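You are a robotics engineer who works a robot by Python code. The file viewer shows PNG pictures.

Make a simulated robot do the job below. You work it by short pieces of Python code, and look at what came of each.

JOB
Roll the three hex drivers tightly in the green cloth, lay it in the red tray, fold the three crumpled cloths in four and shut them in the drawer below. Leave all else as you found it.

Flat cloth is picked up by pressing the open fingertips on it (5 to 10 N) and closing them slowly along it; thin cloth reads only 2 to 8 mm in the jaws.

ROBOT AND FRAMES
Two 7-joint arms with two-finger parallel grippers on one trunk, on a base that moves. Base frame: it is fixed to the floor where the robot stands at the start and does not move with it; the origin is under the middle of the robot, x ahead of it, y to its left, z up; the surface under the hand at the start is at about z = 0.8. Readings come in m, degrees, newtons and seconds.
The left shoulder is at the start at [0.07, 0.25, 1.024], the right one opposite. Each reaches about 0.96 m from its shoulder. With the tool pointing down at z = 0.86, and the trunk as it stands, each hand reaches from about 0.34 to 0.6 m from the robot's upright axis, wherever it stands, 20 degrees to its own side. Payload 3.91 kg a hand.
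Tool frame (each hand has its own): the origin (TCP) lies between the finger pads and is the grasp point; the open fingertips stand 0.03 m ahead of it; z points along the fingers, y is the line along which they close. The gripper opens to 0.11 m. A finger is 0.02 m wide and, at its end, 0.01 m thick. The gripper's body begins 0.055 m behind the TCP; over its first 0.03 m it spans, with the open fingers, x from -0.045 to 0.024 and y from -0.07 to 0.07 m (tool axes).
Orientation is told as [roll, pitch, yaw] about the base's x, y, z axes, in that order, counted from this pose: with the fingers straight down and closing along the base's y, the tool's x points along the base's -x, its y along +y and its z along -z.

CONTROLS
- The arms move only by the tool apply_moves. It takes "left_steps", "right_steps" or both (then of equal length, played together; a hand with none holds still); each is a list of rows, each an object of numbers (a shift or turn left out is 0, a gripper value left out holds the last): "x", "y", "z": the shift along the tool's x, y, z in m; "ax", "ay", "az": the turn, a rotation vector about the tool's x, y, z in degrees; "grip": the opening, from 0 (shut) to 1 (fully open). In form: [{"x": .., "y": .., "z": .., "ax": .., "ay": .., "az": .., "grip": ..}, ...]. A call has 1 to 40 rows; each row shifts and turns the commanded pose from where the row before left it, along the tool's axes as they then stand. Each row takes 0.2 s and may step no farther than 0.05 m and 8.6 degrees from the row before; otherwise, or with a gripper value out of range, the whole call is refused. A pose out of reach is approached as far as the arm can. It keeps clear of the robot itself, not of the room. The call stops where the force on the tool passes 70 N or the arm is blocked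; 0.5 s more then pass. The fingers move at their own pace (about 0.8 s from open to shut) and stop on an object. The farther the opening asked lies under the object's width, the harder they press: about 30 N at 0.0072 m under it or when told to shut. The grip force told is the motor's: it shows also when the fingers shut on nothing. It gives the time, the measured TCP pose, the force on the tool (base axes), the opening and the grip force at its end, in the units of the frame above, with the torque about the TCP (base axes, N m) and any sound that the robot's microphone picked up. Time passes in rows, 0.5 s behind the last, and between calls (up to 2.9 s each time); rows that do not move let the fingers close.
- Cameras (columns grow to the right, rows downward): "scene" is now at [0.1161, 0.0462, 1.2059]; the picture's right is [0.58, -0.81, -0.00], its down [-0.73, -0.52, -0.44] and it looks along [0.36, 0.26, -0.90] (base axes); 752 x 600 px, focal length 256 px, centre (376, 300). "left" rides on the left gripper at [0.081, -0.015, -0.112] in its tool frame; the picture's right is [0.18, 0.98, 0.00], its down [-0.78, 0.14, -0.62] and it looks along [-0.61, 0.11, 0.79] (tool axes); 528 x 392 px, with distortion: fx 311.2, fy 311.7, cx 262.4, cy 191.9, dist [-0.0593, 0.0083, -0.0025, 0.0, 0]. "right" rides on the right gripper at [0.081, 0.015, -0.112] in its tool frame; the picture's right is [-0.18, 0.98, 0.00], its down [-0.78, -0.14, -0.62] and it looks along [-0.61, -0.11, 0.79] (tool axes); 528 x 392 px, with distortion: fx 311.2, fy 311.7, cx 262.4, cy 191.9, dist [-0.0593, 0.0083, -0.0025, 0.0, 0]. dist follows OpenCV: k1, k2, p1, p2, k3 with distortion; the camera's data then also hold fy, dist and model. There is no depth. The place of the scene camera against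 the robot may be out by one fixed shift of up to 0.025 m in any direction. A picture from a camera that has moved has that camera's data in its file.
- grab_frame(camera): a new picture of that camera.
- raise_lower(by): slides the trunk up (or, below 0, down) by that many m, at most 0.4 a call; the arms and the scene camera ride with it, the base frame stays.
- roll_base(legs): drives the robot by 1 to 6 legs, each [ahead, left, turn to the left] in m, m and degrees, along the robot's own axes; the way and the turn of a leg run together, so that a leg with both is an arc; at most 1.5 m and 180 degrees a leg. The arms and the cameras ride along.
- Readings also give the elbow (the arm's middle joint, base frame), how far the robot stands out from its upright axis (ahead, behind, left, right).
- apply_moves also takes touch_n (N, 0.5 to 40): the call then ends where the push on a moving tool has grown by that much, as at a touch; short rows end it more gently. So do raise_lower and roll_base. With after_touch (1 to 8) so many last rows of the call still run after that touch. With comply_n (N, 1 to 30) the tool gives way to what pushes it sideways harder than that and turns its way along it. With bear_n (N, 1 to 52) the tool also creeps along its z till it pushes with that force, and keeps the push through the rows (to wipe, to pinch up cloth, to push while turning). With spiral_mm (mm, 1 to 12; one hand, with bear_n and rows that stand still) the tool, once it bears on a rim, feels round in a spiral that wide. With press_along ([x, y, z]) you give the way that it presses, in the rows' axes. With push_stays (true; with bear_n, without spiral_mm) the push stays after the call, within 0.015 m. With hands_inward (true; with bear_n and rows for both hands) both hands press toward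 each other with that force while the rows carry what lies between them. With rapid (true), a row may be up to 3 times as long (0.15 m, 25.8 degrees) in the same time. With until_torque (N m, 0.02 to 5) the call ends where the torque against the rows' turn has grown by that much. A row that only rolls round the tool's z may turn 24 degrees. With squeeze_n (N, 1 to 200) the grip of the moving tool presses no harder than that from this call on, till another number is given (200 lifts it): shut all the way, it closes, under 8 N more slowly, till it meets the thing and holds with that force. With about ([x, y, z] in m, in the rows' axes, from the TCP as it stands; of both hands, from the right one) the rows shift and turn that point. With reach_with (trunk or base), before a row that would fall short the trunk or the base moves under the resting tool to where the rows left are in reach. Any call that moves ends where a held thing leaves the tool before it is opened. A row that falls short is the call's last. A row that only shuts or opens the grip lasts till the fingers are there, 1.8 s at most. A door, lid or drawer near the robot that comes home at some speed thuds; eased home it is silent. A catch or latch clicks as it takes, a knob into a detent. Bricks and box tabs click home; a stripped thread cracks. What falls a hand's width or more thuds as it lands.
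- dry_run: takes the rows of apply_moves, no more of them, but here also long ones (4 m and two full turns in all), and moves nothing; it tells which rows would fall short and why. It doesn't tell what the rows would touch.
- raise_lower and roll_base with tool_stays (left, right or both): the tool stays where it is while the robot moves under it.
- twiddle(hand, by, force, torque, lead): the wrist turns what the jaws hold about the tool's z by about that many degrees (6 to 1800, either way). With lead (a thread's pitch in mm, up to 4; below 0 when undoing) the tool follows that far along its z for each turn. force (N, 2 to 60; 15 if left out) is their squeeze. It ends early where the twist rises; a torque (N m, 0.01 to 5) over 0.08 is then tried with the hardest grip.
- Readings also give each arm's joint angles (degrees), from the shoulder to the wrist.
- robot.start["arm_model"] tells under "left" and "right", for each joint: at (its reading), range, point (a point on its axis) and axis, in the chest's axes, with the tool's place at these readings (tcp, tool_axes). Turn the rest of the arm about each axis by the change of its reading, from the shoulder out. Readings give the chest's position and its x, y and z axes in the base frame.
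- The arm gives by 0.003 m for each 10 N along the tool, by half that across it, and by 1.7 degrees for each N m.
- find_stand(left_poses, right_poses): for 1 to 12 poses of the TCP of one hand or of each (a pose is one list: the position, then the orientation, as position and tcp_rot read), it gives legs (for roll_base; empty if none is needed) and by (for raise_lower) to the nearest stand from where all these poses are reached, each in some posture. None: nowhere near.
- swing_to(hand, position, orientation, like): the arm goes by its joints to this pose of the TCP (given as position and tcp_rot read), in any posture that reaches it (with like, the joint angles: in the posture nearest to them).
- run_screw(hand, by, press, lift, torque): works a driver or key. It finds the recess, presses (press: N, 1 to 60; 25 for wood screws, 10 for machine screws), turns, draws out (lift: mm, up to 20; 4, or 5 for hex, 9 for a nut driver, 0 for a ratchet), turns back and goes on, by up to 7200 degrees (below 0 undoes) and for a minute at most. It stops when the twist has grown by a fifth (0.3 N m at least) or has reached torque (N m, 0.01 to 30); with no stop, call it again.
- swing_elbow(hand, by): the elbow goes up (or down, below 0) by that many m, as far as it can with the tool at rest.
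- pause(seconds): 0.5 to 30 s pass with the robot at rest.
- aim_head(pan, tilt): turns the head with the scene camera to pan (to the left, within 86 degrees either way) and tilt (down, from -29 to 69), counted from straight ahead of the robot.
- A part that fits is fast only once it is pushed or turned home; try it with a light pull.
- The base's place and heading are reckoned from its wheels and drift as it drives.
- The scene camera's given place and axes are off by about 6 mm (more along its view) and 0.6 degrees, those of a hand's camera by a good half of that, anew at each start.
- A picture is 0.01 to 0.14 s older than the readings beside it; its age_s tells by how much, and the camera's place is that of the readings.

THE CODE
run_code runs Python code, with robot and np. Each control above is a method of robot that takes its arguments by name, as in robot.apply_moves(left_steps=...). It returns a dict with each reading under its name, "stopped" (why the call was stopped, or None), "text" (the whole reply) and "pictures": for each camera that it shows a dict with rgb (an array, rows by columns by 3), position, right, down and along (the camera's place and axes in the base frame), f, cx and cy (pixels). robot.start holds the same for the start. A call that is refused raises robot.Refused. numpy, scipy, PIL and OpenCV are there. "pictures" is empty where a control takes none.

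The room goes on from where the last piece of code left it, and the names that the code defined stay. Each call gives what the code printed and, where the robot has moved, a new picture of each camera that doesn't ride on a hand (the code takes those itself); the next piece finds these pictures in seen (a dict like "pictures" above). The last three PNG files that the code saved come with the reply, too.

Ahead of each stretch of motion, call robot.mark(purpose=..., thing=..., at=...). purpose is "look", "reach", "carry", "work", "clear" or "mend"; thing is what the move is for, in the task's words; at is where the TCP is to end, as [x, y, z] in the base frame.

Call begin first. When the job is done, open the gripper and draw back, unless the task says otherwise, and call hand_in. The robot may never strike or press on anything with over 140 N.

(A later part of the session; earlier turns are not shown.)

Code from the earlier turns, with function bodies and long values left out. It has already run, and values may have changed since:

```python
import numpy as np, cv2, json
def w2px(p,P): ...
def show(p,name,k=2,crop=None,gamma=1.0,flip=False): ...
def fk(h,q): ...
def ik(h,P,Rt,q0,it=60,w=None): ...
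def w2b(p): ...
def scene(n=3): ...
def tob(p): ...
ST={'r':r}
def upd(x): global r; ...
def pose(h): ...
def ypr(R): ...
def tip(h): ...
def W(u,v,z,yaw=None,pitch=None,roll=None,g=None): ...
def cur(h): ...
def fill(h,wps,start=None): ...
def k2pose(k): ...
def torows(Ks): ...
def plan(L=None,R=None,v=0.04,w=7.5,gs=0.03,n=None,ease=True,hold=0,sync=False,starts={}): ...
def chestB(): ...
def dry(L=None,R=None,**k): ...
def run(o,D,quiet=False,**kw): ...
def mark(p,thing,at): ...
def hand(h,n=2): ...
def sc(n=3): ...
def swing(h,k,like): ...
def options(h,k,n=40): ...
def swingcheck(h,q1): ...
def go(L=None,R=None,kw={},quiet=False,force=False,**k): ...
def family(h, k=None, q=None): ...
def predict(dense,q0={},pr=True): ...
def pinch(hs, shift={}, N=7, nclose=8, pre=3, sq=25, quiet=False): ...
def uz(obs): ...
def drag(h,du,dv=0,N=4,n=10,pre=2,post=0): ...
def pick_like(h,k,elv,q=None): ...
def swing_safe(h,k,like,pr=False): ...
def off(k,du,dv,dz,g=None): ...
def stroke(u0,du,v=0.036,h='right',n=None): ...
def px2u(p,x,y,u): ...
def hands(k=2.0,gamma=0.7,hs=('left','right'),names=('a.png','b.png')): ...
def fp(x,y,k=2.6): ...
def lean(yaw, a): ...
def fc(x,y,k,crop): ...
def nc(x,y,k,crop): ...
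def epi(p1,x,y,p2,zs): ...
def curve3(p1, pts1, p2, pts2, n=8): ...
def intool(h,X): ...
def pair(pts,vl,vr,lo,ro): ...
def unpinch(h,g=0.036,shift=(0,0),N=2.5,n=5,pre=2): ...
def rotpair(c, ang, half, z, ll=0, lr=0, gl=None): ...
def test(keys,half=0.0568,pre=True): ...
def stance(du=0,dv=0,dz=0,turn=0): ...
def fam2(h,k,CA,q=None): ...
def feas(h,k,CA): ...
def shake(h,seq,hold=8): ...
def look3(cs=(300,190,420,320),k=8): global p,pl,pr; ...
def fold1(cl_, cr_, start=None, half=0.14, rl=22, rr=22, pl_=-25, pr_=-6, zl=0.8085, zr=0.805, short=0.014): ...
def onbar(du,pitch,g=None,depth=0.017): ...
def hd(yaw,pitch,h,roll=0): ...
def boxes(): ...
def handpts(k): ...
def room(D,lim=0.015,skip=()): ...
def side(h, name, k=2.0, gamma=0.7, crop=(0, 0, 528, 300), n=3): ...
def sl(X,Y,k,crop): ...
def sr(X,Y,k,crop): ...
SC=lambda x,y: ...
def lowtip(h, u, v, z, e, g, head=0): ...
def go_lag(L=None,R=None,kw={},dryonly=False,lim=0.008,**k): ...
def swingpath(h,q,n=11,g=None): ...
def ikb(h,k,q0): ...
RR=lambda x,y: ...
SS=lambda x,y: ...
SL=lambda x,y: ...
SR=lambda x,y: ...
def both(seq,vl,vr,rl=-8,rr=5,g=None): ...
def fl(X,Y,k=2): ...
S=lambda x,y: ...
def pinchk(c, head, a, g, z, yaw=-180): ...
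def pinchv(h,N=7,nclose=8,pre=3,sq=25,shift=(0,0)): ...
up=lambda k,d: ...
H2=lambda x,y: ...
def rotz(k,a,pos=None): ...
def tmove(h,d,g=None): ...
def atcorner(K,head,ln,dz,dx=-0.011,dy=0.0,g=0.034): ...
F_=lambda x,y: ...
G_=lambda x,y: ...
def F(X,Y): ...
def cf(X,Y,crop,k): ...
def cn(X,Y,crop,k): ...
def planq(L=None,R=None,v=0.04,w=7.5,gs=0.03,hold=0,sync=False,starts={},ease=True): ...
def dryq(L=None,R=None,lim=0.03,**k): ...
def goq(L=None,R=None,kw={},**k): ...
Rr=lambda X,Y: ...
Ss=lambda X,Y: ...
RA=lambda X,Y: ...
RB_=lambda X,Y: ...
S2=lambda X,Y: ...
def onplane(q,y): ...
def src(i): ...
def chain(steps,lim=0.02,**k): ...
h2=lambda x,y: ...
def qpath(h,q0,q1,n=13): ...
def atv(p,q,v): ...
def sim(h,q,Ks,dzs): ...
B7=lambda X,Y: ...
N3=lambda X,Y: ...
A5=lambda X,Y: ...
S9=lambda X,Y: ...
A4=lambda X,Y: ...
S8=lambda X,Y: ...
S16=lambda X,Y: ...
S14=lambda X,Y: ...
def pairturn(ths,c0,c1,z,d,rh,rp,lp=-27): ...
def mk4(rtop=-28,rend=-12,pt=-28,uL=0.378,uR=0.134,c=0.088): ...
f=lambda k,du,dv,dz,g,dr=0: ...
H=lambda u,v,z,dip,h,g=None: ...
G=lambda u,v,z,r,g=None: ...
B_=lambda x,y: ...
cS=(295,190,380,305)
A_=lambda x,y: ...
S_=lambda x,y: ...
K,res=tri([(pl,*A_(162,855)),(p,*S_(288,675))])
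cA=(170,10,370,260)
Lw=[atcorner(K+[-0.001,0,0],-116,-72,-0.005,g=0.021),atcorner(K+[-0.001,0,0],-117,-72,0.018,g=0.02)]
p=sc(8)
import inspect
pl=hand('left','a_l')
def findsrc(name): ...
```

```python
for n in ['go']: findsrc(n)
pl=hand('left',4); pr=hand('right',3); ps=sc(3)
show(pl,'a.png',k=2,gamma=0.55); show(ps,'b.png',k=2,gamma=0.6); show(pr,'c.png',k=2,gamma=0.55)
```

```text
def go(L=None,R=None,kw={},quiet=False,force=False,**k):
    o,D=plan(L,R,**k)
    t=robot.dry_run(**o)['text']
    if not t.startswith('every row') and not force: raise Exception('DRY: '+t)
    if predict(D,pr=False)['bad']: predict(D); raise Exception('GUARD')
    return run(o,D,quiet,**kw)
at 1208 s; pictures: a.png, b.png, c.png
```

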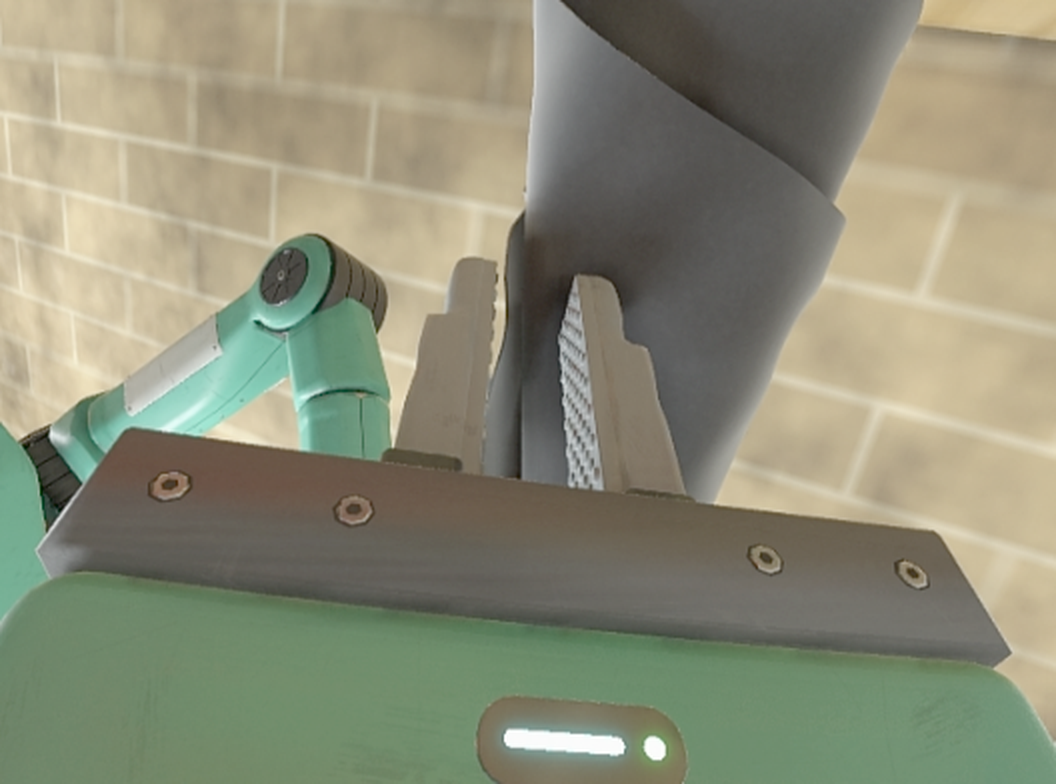

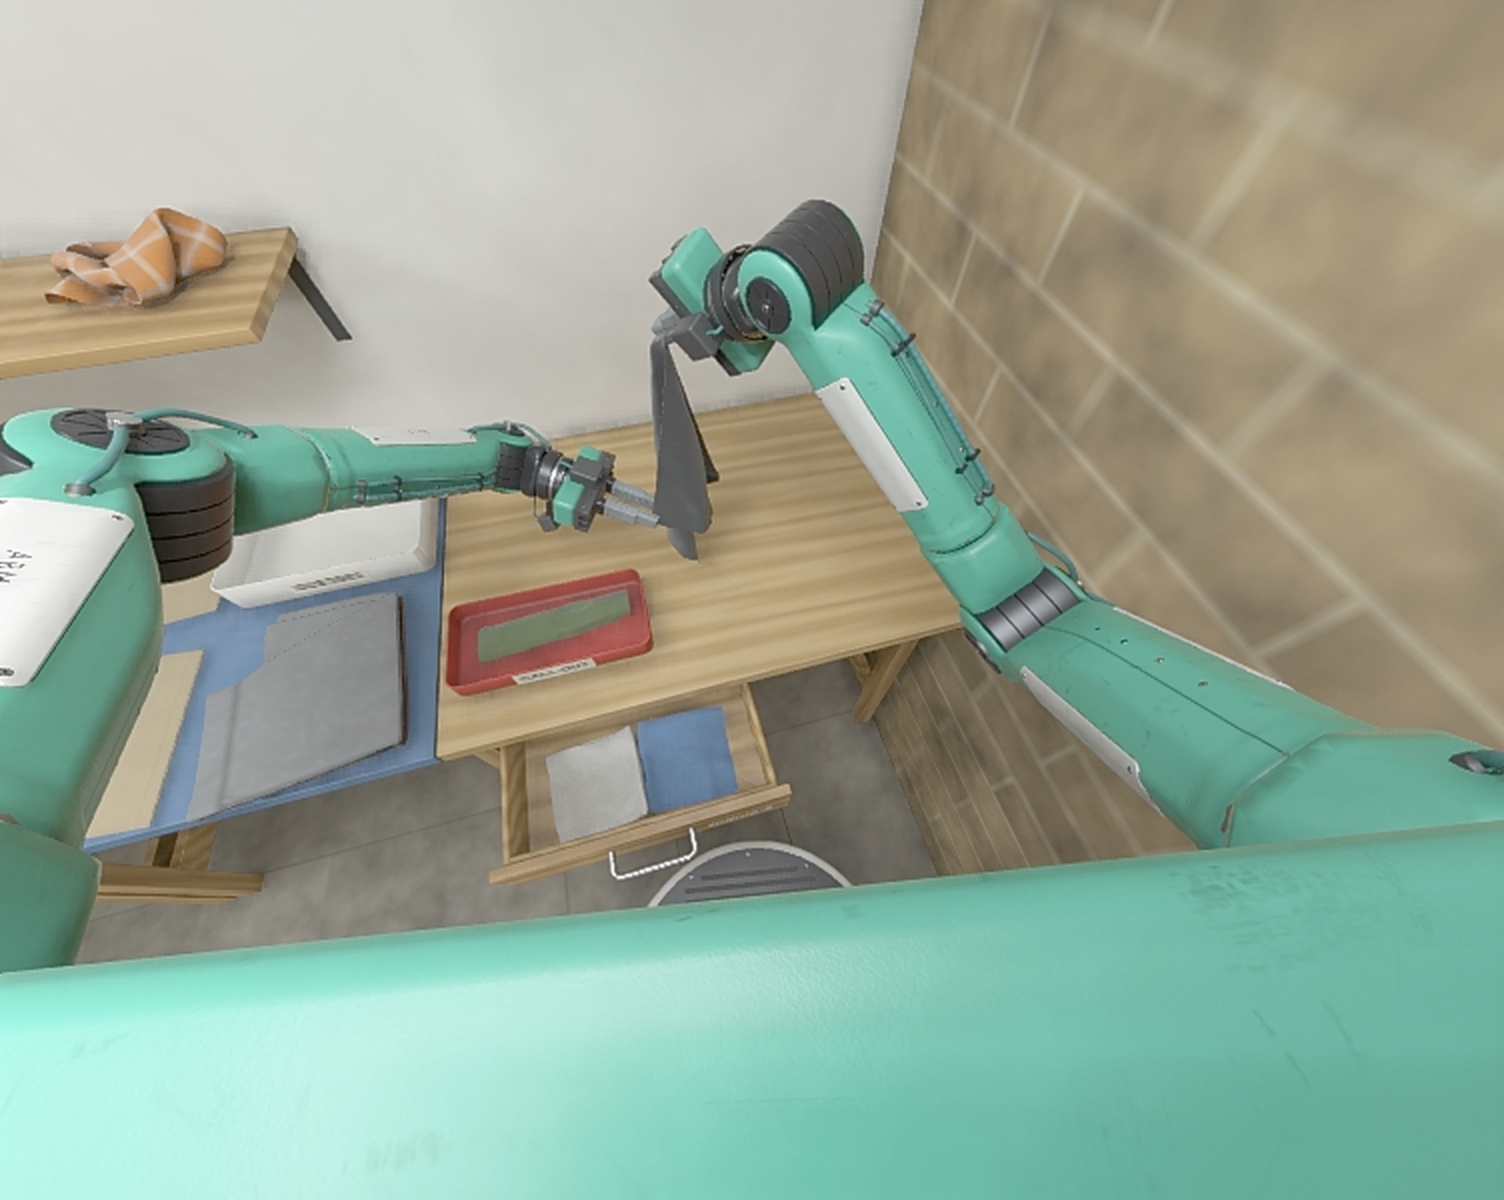

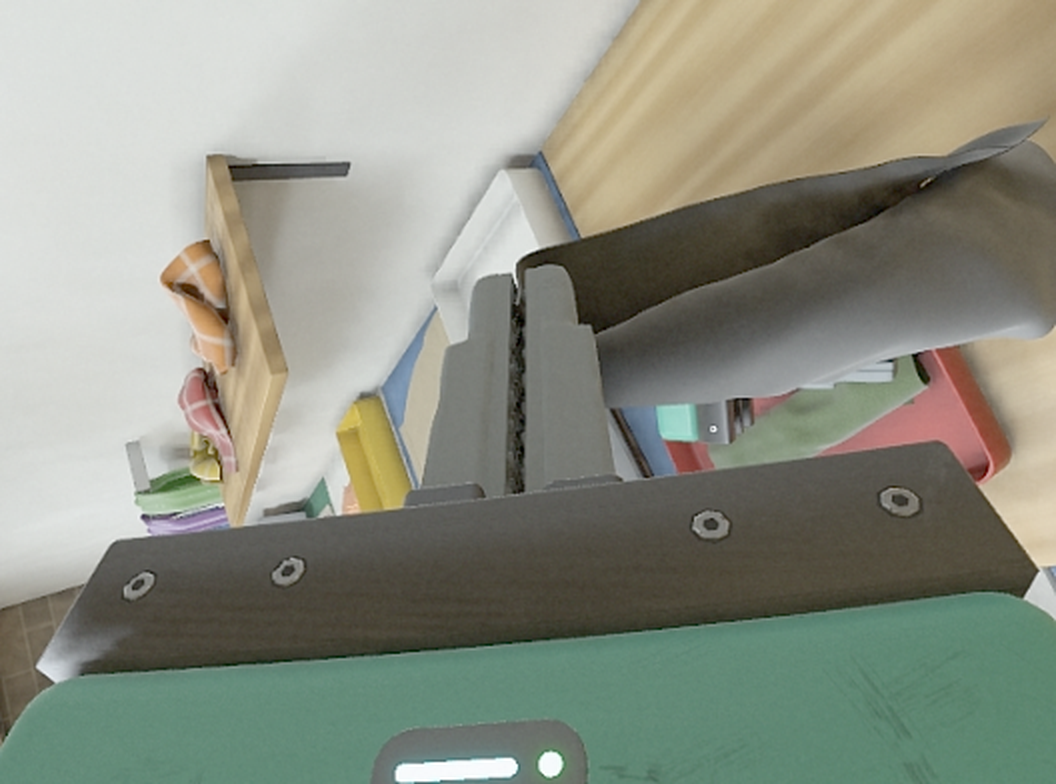

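```python
show(ps,'b.png',k=10,crop=(290,225,370,290),gamma=0.6)
show(pl,'a.png',k=6,crop=(200,80,340,260),gamma=0.5)
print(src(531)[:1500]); print('-----'); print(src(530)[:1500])
```

```text
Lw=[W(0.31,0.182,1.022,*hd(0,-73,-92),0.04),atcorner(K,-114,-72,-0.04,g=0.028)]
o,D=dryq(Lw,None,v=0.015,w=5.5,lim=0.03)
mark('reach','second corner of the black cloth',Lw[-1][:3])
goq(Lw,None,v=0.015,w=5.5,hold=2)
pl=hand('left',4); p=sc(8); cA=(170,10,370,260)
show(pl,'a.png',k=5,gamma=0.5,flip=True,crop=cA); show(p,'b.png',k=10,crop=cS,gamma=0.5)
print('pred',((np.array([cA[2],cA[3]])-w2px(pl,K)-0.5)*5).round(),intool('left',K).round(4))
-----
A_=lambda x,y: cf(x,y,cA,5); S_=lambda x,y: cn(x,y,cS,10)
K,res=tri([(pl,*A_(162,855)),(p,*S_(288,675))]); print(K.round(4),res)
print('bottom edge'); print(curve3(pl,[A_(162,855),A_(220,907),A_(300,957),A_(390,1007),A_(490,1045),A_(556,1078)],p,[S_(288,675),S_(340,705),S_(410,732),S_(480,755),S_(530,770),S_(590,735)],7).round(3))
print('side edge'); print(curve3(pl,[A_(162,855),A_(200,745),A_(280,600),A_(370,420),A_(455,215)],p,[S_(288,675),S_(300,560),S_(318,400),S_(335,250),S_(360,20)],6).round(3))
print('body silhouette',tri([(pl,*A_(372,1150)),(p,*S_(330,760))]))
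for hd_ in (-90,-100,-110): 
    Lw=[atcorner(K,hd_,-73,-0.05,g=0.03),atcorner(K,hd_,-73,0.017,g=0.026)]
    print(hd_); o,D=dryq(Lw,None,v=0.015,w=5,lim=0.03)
at 1208 s; pictures: b.png, a.png
```

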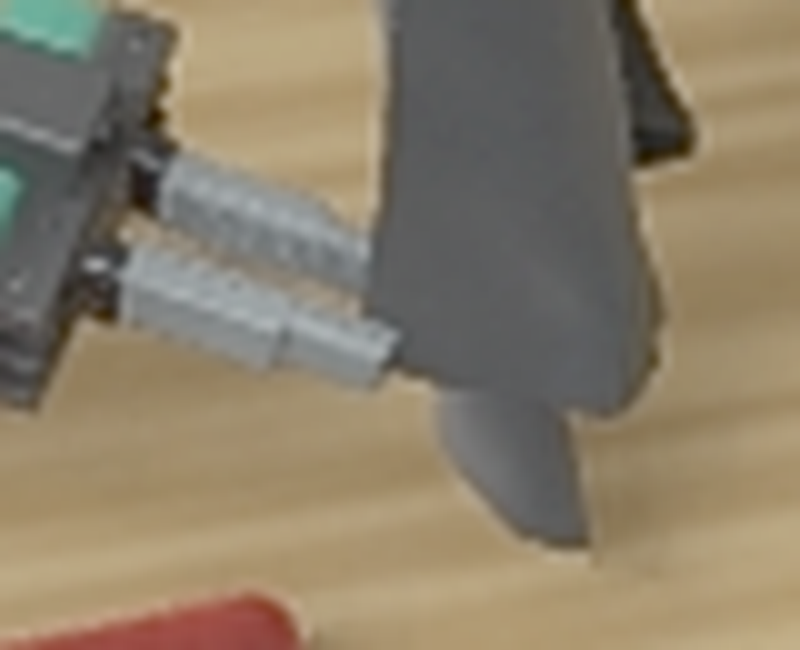

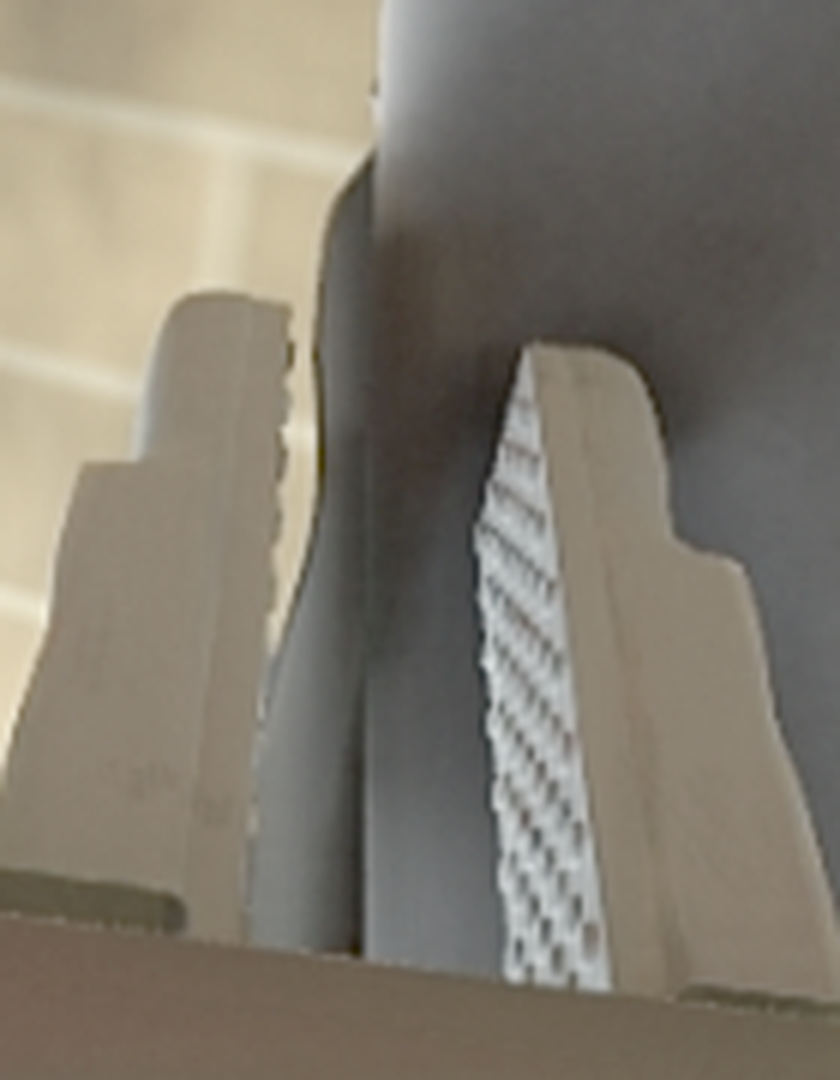

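```python
Lw=[tmove('left',(0,-0.003,0.006),0.0125)]
mark('reach','second corner of the black cloth',Lw[-1][:3])
go(Lw,None,v=0.004,gs=0.004,hold=2)
pl=hand('left',4); ps=sc(6)
show(ps,'b.png',k=10,crop=(290,225,370,290),gamma=0.6)
show(pl,'a.png',k=6,crop=(200,80,340,260),gamma=0.5)
```

```text
t=1209.3 stop=None base=[-0.2985, 0.1901, -18.6] chest z=1.3866
 left: P[0.3278 0.1361 1.0036] tip[0.315  0.1105 0.9944] rpy[   1.2  -72.2 -118. ] F[ 0.1  0.1 -0.2] op=0.0123 gf=0.0 el[0.17 0.47 1.29] q[  77   26 -122   56    6   69   54]
 right: P[0.3336 0.0628 1.2567] tip[0.3554 0.0755 1.2404] rpy[-55.1  17.8 132.4] F[ 0.4 -1.4 -0.9] op=0.0018 gf=30.3 el[-0.02 -0.2   1.12] q[  45    7  -36  105   30  -78 -101]
  | left joints allow a turn about the tool's z of: [250.0, -120.0]
  | stops so far: 1
at 1209 s; pictures: scene, b.png, a.png
```

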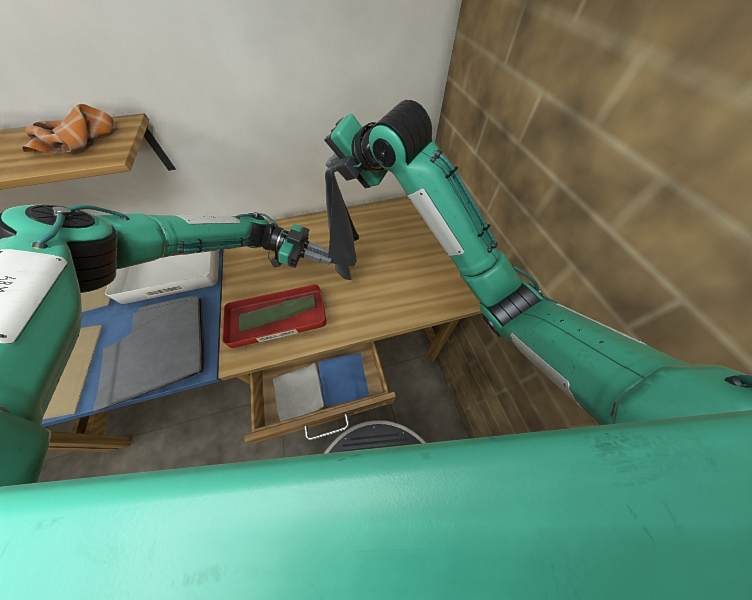

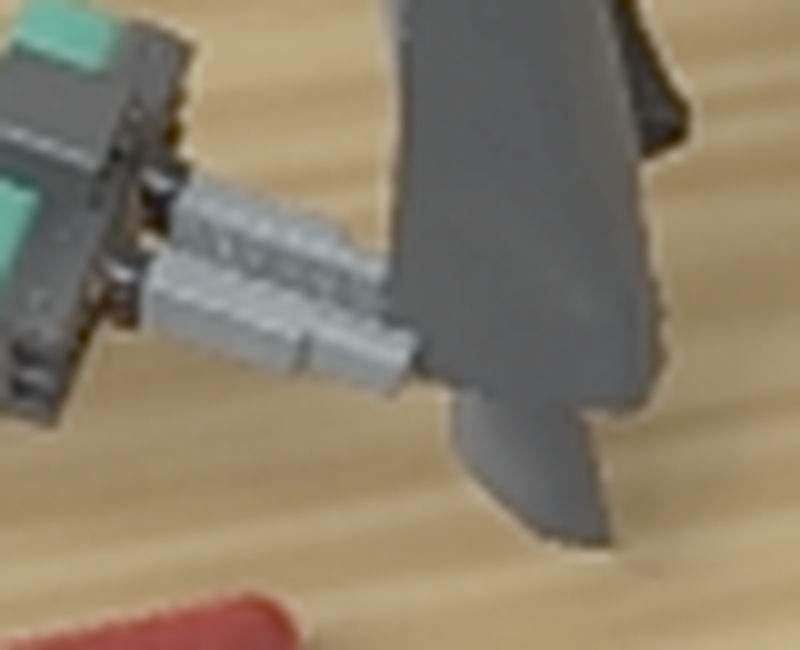

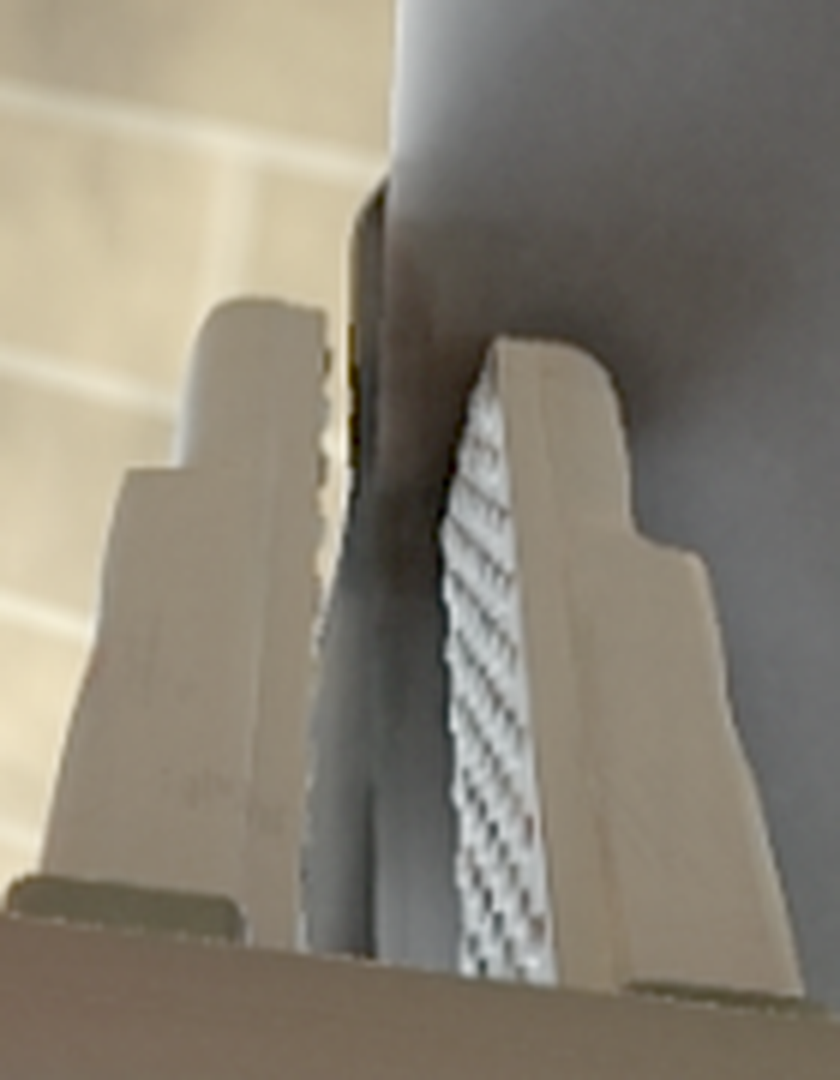

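```python
Lw=[tmove('left',(0,-0.001,0.002),0.0)]
mark('reach','second corner of the black cloth',Lw[-1][:3])
go(Lw,None,gs=0.009,hold=3,kw=dict(squeeze_n=200))
pl=hand('left',4); ps=sc(6)
show(ps,'b.png',k=10,crop=(290,225,370,290),gamma=0.6)
show(pl,'a.png',k=6,crop=(200,80,340,260),gamma=0.5)
```

```text
t=1211.3 stop=None base=[-0.2985, 0.1901, -18.6] chest z=1.3866
 left: P[0.3258 0.1345 1.0028] tip[0.313  0.1091 0.9935] rpy[   0.4  -72.  -117.2] F[0.2 0.  0. ] op=0.0018 gf=30.5 el[0.17 0.47 1.29] q[  77   26 -122   56    6   68   55]
 right: P[0.3337 0.0627 1.2567] tip[0.3554 0.0754 1.2404] rpy[-55.1  17.8 132.4] F[ 0.4 -1.6 -0.9] op=0.0018 gf=29.8 el[-0.02 -0.2   1.12] q[  45    7  -36  105   30  -78 -101]
  | left joints allow a turn about the tool's z of: [250.0, -120.0]
  | stops so far: 1
at 1211 s; pictures: scene, b.png, a.png
```

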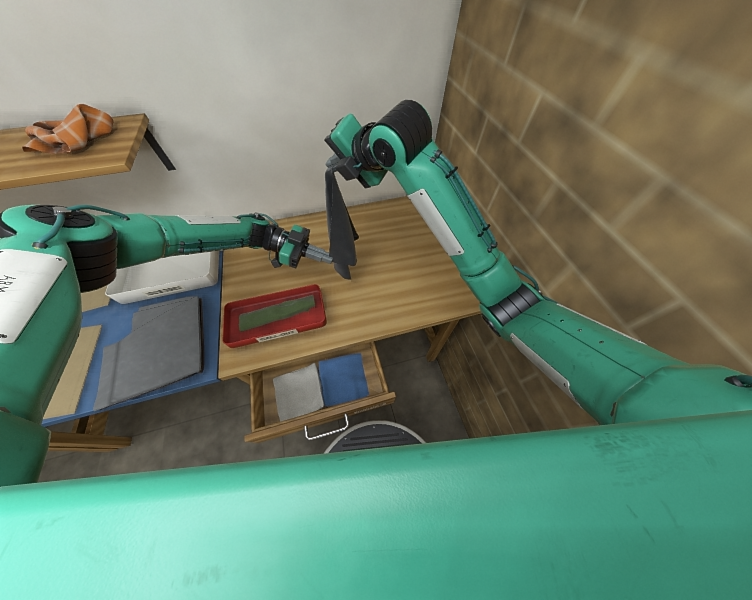

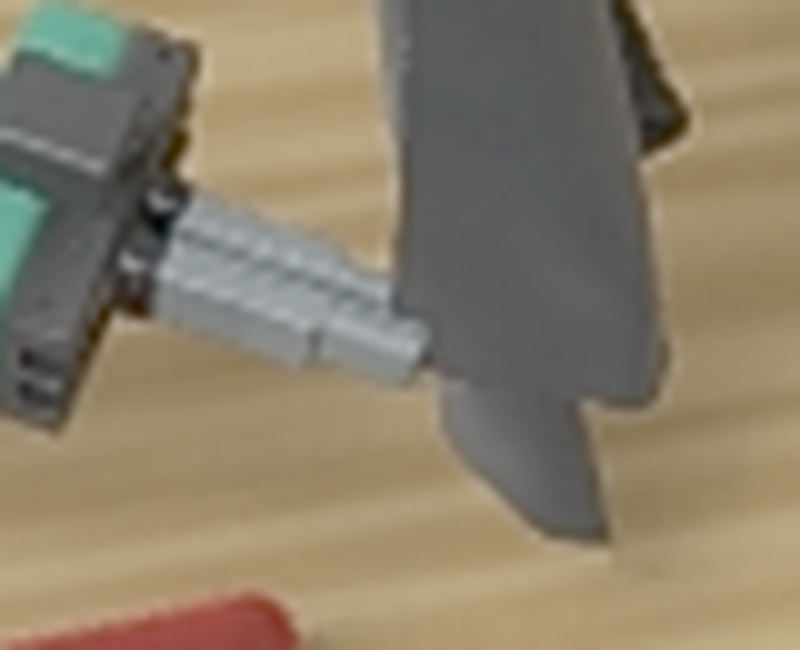

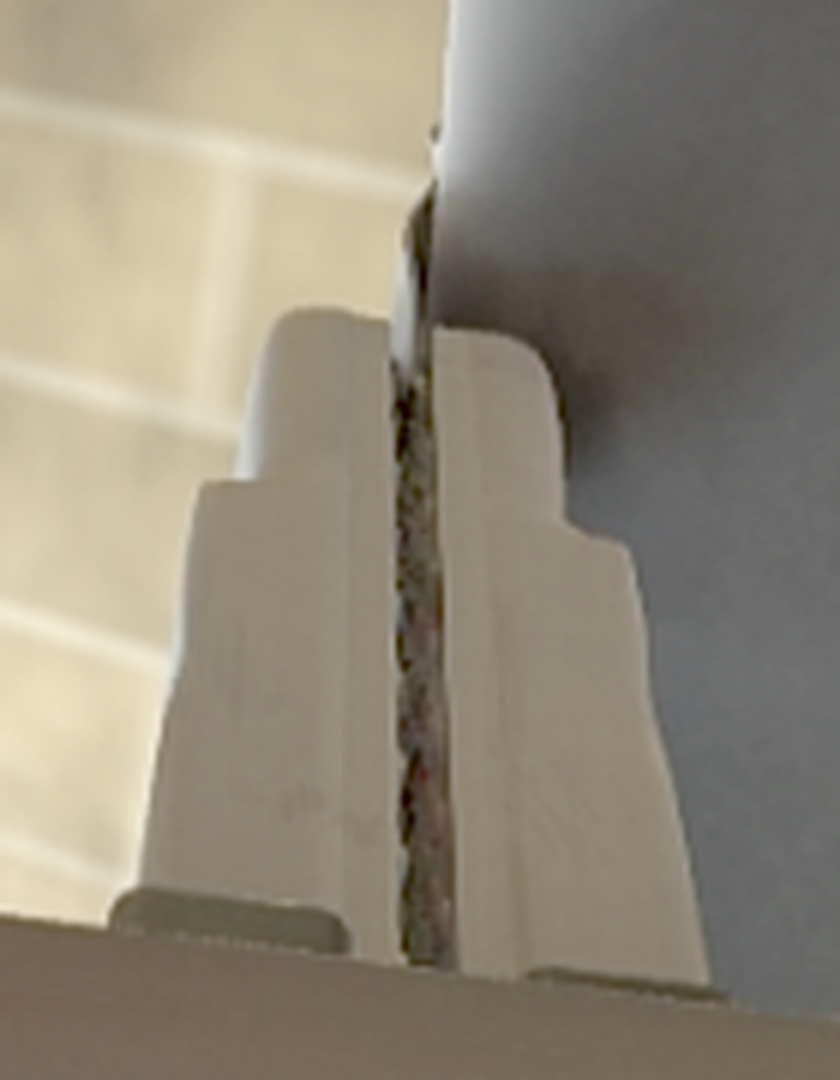

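```python
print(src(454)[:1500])
def rep(D,step=3):
    C,A_=chestB()
    qs={h:np.array(ST['r'][h+'_joint angles']) for h in D}
    n=len(list(D.values())[0])
    for i in range(n):
        s=''
        for h in D:
            P,R=k2pose(D[h][i]); qs[h],e=ik(h,A_.T@(P-C),A_.T@R,qs[h])
            s+=f" {h[0]} {qs[h].round().astype(int)} el{(C+A_@fk(h,qs[h])[2][3]).round(2)}"
        if len(D)==2:
            d=D['right'][i][:3]-D['left'][i][:3]; L_=np.linalg.norm(d)
            s+=f" d={L_:.3f} inL={(k2pose(D['left'][i])[1].T@d/L_).round(2)} inR={(k2pose(D['right'][i])[1].T@-d/L_).round(2)}"
        if i%step==0 or i==n-1: print(i,s)
Ls=[W(0.315,0.105,0.998,*hd(0,-75,-90)),W(0.32,0.10,1.003,*hd(0,-75,-65)),W(0.335,0.10,1.015,-59,-59,-48),W(0.37,0.115,1.035,-95,-58,-26),W(0.385,0.11,1.07,-140,-45,-9),W(0.385,0.10,1.105,-180,-28,0)]
Rs=[W(0.33,0.07,1.235,*hd(90,-55,25)),W(0.28,0.07,1.228,*hd(65,-50,18)),W(0.22,0.075,1.21,*hd(42,-46,10)),W(0.175,0.085,1.17,*hd(22,-42,5)),W(0.148,0.095,1.13,*hd(8,-38,2)),W(0.138,0.10,1.105,0,-36,0)]
o,D=dryq(Ls,Rs,v=0.02,w=6.5,sync=True); rep(D)
```

```text
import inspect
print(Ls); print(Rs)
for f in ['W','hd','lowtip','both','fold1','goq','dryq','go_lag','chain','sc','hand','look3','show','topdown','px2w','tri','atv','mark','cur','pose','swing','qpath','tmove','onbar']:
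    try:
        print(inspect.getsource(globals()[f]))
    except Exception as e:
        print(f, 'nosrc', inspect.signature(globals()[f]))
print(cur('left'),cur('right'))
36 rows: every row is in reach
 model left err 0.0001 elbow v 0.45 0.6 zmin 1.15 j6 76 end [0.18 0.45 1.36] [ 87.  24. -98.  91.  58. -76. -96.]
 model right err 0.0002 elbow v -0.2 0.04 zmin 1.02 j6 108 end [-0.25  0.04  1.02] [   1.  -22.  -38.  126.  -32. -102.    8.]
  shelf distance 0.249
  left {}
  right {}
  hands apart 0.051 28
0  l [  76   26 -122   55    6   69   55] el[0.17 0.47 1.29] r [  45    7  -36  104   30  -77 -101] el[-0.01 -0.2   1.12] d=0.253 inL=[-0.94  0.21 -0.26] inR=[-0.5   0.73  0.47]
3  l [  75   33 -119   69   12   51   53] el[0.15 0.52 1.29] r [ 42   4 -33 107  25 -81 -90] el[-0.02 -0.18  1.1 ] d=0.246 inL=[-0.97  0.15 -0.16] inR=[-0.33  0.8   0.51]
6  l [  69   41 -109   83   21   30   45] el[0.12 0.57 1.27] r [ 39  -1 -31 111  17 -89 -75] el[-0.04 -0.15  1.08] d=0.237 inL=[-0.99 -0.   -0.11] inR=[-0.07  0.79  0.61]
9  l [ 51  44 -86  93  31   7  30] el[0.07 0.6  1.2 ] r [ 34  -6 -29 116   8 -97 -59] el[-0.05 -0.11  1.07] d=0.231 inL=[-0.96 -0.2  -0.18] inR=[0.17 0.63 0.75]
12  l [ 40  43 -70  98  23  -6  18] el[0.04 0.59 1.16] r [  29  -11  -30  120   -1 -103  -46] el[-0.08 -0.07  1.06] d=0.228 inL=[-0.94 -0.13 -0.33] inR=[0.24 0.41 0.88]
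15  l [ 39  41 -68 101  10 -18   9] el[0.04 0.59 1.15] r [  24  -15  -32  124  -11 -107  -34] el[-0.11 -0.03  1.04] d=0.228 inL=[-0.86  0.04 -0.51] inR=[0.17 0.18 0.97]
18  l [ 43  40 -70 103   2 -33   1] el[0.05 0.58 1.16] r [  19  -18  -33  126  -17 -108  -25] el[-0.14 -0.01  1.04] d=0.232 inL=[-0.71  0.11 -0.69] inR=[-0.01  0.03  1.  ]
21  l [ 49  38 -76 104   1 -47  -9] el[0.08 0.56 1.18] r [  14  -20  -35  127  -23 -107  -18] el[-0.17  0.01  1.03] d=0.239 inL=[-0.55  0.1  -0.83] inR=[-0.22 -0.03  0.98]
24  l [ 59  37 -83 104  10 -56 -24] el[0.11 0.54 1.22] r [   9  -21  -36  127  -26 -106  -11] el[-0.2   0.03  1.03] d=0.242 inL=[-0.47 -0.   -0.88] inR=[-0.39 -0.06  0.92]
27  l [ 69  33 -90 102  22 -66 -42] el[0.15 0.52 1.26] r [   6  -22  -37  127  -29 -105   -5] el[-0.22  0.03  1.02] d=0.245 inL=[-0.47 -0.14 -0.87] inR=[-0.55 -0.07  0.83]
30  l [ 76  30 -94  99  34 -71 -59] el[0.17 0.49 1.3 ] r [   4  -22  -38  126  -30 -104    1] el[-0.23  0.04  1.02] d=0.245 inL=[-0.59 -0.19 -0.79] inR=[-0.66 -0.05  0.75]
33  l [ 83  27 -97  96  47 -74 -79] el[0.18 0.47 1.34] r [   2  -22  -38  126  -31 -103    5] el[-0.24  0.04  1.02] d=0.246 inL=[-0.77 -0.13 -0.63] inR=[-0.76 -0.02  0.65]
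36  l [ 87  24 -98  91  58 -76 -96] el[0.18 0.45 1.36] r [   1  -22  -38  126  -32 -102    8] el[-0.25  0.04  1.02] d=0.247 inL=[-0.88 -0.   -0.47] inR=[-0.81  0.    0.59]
at 1211 s; pictures: scene
```

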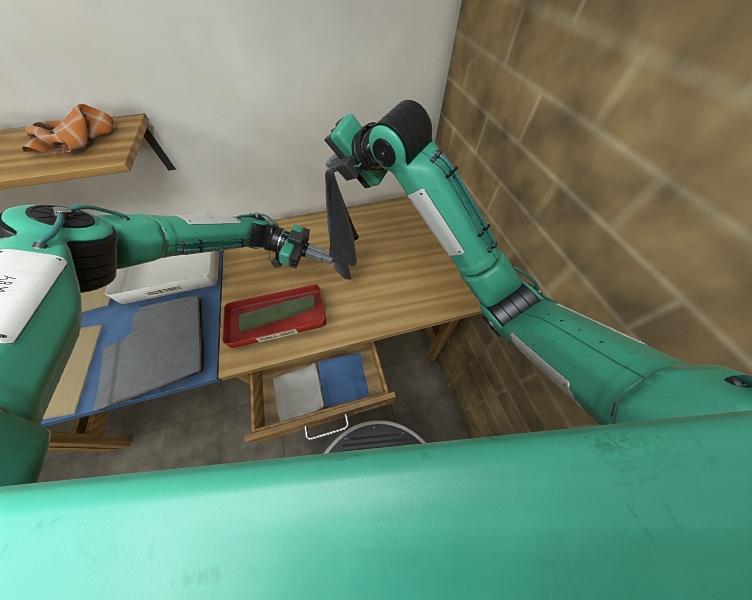

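```python
Ls=[W(0.317,0.105,1.0,*hd(0,-75,-90)),W(0.325,0.10,1.012,*hd(0,-75,-65)),W(0.345,0.105,1.04,-59,-54,-48),W(0.372,0.115,1.072,-98,-48,-26),W(0.385,0.115,1.095,-142,-37,-9),W(0.385,0.11,1.108,-180,-28,0)]
Rs=[W(0.33,0.068,1.24,*hd(85,-55,25)),W(0.275,0.062,1.238,*hd(55,-50,16)),W(0.215,0.06,1.222,*hd(32,-44,8)),W(0.165,0.07,1.182,*hd(15,-40,4)),W(0.143,0.09,1.138,*hd(5,-37,1)),W(0.136,0.11,1.108,0,-36,0)]
o,D=dryq(Ls,Rs,v=0.02,w=6.5,sync=True); rep(D)
```

```text
36 rows: every row is in reach
 model left err 0.0002 elbow v 0.44 0.6 zmin 1.18 j6 69 end [0.18 0.44 1.43] [  98.   23. -114.   92.   67.  -66.  -91.]
 model right err 0.0002 elbow v -0.2 0.04 zmin 1.02 j6 113 end [-0.24  0.04  1.02] [   2.  -22.  -40.  125.  -32. -103.   10.]
  shelf distance 0.249
  left {}
  right {}
  hands apart 0.065 25
0  l [  76   26 -122   55    6   69   55] el[0.17 0.47 1.29] r [  45    7  -36  104   30  -77 -101] el[-0.01 -0.2   1.12] d=0.253 inL=[-0.94  0.21 -0.26] inR=[-0.5   0.73  0.47]
3  l [  75   33 -119   68   11   53   53] el[0.15 0.51 1.29] r [ 42   4 -33 107  25 -81 -89] el[-0.02 -0.18  1.1 ] d=0.248 inL=[-0.97  0.16 -0.17] inR=[-0.3   0.81  0.51]
6  l [  71   40 -111   80   19   33   47] el[0.13 0.56 1.27] r [ 39  -1 -30 110  18 -89 -74] el[-0.03 -0.15  1.09] d=0.242 inL=[-0.99  0.02 -0.1 ] inR=[-0.04  0.8   0.6 ]
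9  l [ 59  44 -95  90  29  14  36] el[0.09 0.59 1.23] r [ 35  -7 -28 115   9 -97 -58] el[-0.05 -0.11  1.07] d=0.237 inL=[-0.98 -0.18 -0.12] inR=[0.17 0.67 0.72]
12  l [ 47  44 -78  96  28  -1  25] el[0.06 0.6  1.18] r [  31  -12  -27  120   -1 -104  -44] el[-0.07 -0.06  1.06] d=0.233 inL=[-0.93 -0.26 -0.24] inR=[0.26 0.45 0.85]
15  l [ 49  44 -77 101  19 -15  17] el[0.07 0.6  1.19] r [  26  -18  -28  124  -12 -111  -30] el[-0.1  -0.02  1.05] d=0.228 inL=[-0.88 -0.18 -0.44] inR=[0.1  0.2  0.97]
18  l [ 56  44 -82 104  15 -30   9] el[0.09 0.59 1.22] r [  21  -20  -30  127  -18 -113  -22] el[-0.12  0.    1.05] d=0.231 inL=[-0.78 -0.12 -0.61] inR=[-0.12  0.08  0.99]
21  l [ 67  41 -90 106  19 -44  -3] el[0.12 0.57 1.26] r [  16  -22  -32  129  -23 -112  -15] el[-0.16  0.02  1.04] d=0.237 inL=[-0.65 -0.13 -0.75] inR=[-0.33  0.03  0.94]
24  l [ 76  38 -97 105  28 -52 -18] el[0.15 0.55 1.31] r [  12  -22  -35  129  -26 -111   -8] el[-0.18  0.03  1.03] d=0.241 inL=[-0.59 -0.19 -0.79] inR=[-0.49  0.02  0.87]
27  l [  85   33 -104  102   40  -59  -36] el[0.17 0.51 1.35] r [   8  -22  -37  128  -29 -109   -2] el[-0.2   0.03  1.03] d=0.246 inL=[-0.6  -0.25 -0.76] inR=[-0.62  0.02  0.79]
30  l [  91   29 -109   99   50  -62  -54] el[0.18 0.49 1.39] r [   6  -22  -38  127  -30 -107    3] el[-0.22  0.03  1.02] d=0.247 inL=[-0.7  -0.24 -0.67] inR=[-0.71  0.03  0.71]
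33  l [  96   25 -112   95   60  -64  -74] el[0.18 0.46 1.42] r [   3  -22  -39  126  -31 -105    7] el[-0.23  0.04  1.02] d=0.248 inL=[-0.81 -0.13 -0.57] inR=[-0.77  0.02  0.63]
36  l [  98   23 -114   92   67  -66  -91] el[0.18 0.44 1.43] r [   2  -22  -40  125  -32 -103   10] el[-0.24  0.04  1.02] d=0.249 inL=[-0.88 -0.   -0.47] inR=[-0.81 -0.    0.59]
at 1211 s; pictures: scene
```

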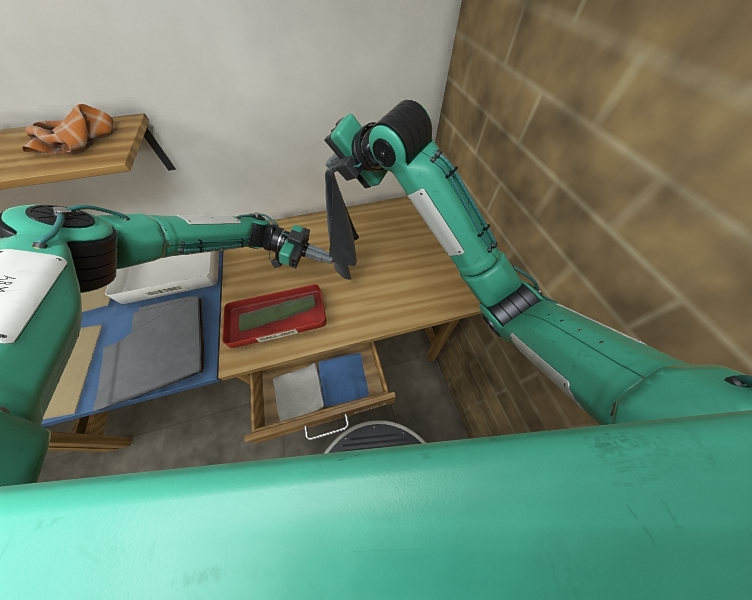

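```python
Rs=[W(0.33,0.068,1.24,*hd(85,-56,25)),W(0.275,0.062,1.238,*hd(55,-54,16)),W(0.215,0.06,1.22,*hd(32,-50,8)),W(0.165,0.07,1.182,*hd(15,-45,4)),W(0.143,0.09,1.138,*hd(5,-39,1)),W(0.136,0.11,1.108,0,-36,0)]
o,D=dryq(Ls,Rs,v=0.02,w=6.5,sync=True)
mark('work','black cloth: spread it',[0.385,0.11,1.108])
x=goq(Ls,Rs,v=0.02,w=6.5,sync=True,hold=2)
pl=hand('left',3); pr=hand('right',3); p=sc(6)
show(pl,'a.png',k=2,gamma=0.6); show(pr,'b.png',k=2,gamma=0.55); show(p,'c.png',k=2,gamma=0.6,crop=(100,50,650,500))
```

```text
36 rows: every row is in reach
 model left err 0.0002 elbow v 0.44 0.6 zmin 1.18 j6 69 end [0.18 0.44 1.43] [  98.   23. -114.   92.   67.  -66.  -91.]
 model right err 0.0001 elbow v -0.2 0.04 zmin 1.02 j6 105 end [-0.24  0.04  1.02] [   2.  -22.  -40.  125.  -32. -103.   10.]
  shelf distance 0.249
  left {}
  right {}
  hands apart 0.07 25
t=1219.0 stop=None base=[-0.2985, 0.1901, -18.6] chest z=1.3865
 left: P[0.3704 0.1098 1.1344] tip[0.3846 0.1097 1.1079] rpy[  0.   28.1 179.9] F[ 0.4 -0.2 -0.2] op=0.0018 gf=30.0 el[0.18 0.45 1.43] q[  97   23 -112   92   66  -67  -91]
 right: P[0.1181 0.1095 1.1316] tip[0.1358 0.1093 1.1074] rpy[ -0.5 -36.2   0.4] F[ 0.9 -0.8 -0.8] op=0.0018 gf=29.7 el[-0.17 -0.06  1.01] q[  15   -8  -48  125  -18 -112   28]
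  | left joints allow a turn about the tool's z of: [80.0, -330.0]
  | right joints allow a turn about the tool's z of: [0.0, -320.0]
  | stops so far: 1
at 1219 s; pictures: scene, a.png, b.png, c.png
```

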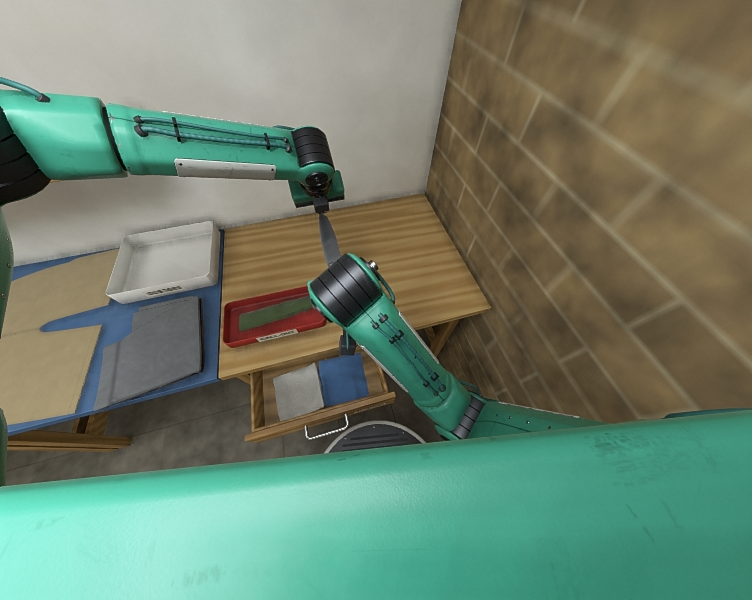

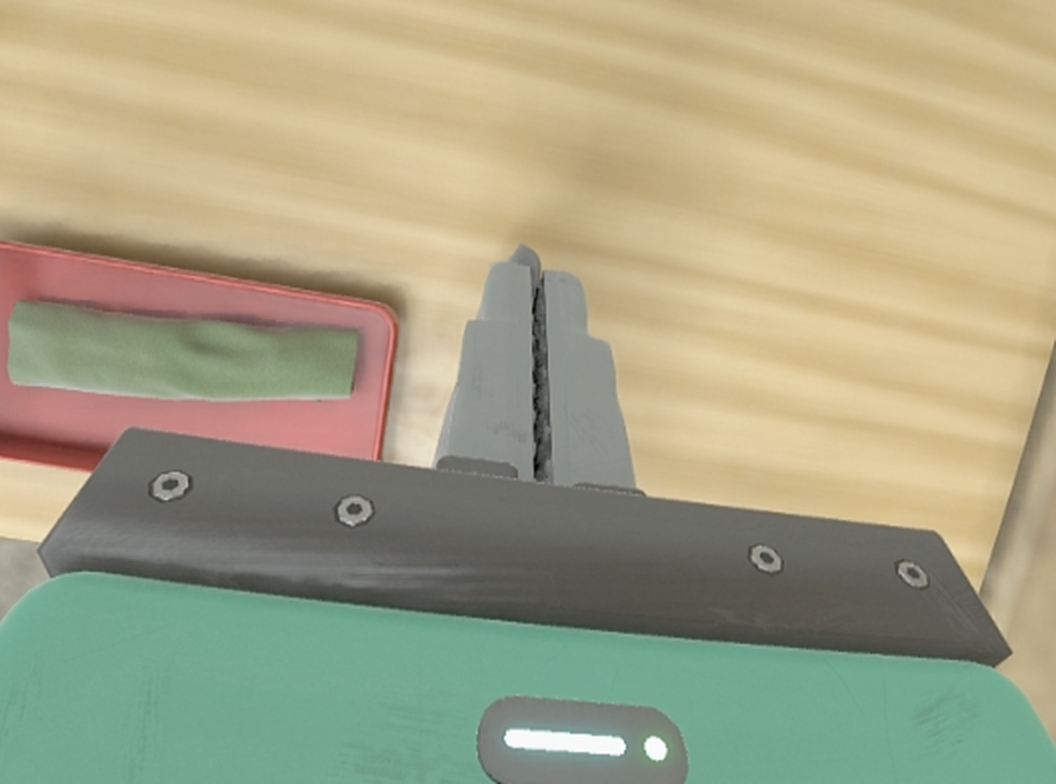

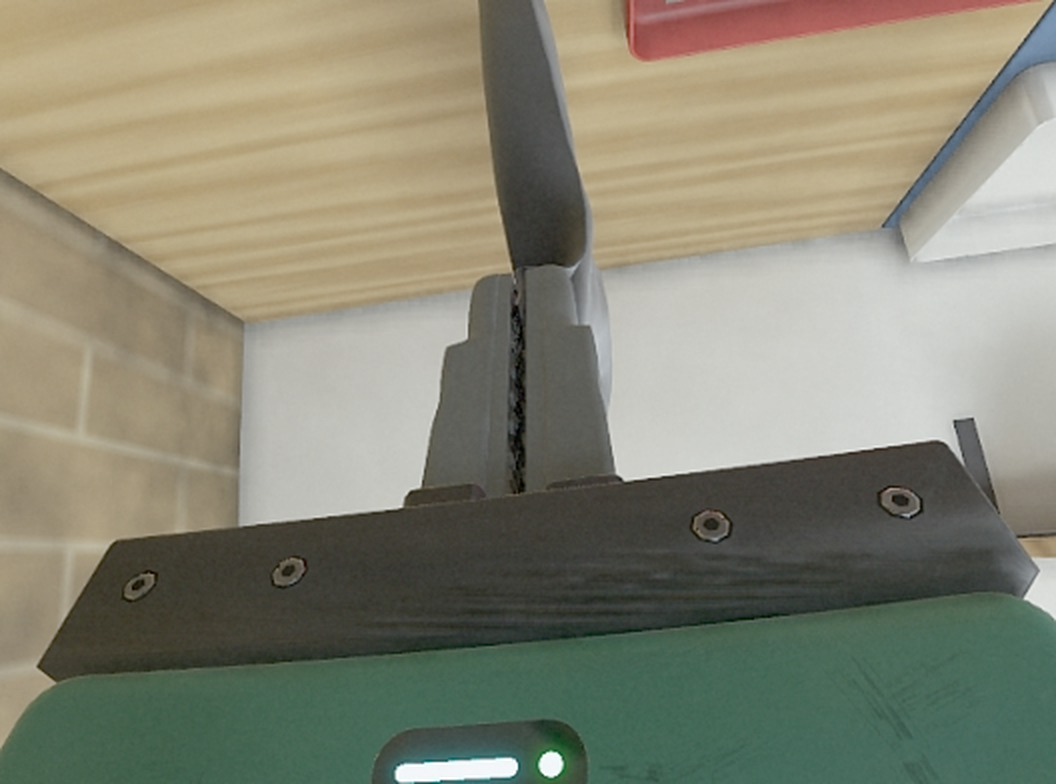

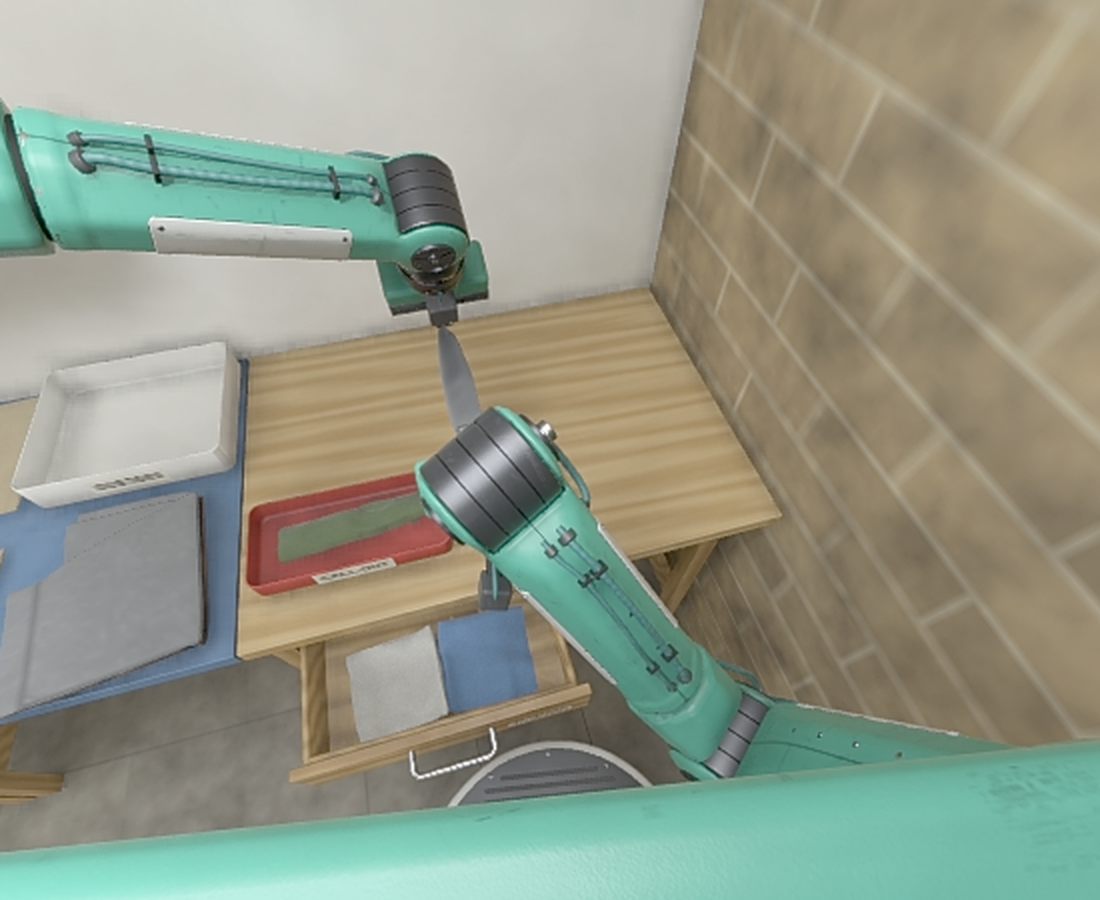

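```python
lay=[(0.128,1.10),(0.118,1.083),(0.086,1.064),(0.042,1.043),(-0.002,1.002),(-0.04,0.95)]
Ll=[W(0.385,v,z-0.002,-180,-25,0) for v,z in lay]
Rl=[W(0.128,v,z-0.003,0,pp,0) for (v,z),pp in zip(lay,[-35,-33,-29,-24,-18,-12])]
chain([('a',Ll[:4],Rl[:4]),('b',Ll[4:],Rl[4:])],v=0.014,sync=True)
o,D=dry(Ll,Rl,v=0.014,sync=True)
```

```text
== a 11
 model left err 0.0002 elbow v 0.37 0.46 zmin 1.38 j6 66 end [0.19 0.37 1.38] [  90.   12. -113.   79.   67.  -64.  -92.]
 model right err 0.0002 elbow v -0.1 -0.05 zmin 1.0 j6 113 end [-0.2 -0.1  1. ] [  11.   -3.  -37.  124.   -7. -113.   24.]
  shelf distance 0.367
  left {}
  right {}
  hands apart 0.139 11
== b 11
 model left err 0.0002 elbow v 0.27 0.37 zmin 1.31 j6 64 end [0.17 0.27 1.31] [  79.   -2. -114.   58.   66.  -59.  -95.]
 model right err 0.0002 elbow v -0.15 -0.1 zmin 0.99 j6 113 end [-0.23 -0.15  0.99] [   8.    4.  -26.  115.    4. -109.   18.]
  shelf distance 0.381
  left {}
  right {}
  hands apart 0.105 11
20 rows: every row is in reach
 model left err 0.0001 elbow v 0.27 0.46 zmin 1.31 j6 66 end [0.17 0.27 1.31] [  79.   -2. -114.   58.   66.  -59.  -95.]
 model right err 0.0002 elbow v -0.15 -0.05 zmin 0.99 j6 113 end [-0.23 -0.15  0.99] [   8.    4.  -26.  115.    4. -109.   18.]
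  shelf distance 0.367
at 1219 s; pictures: scene
```

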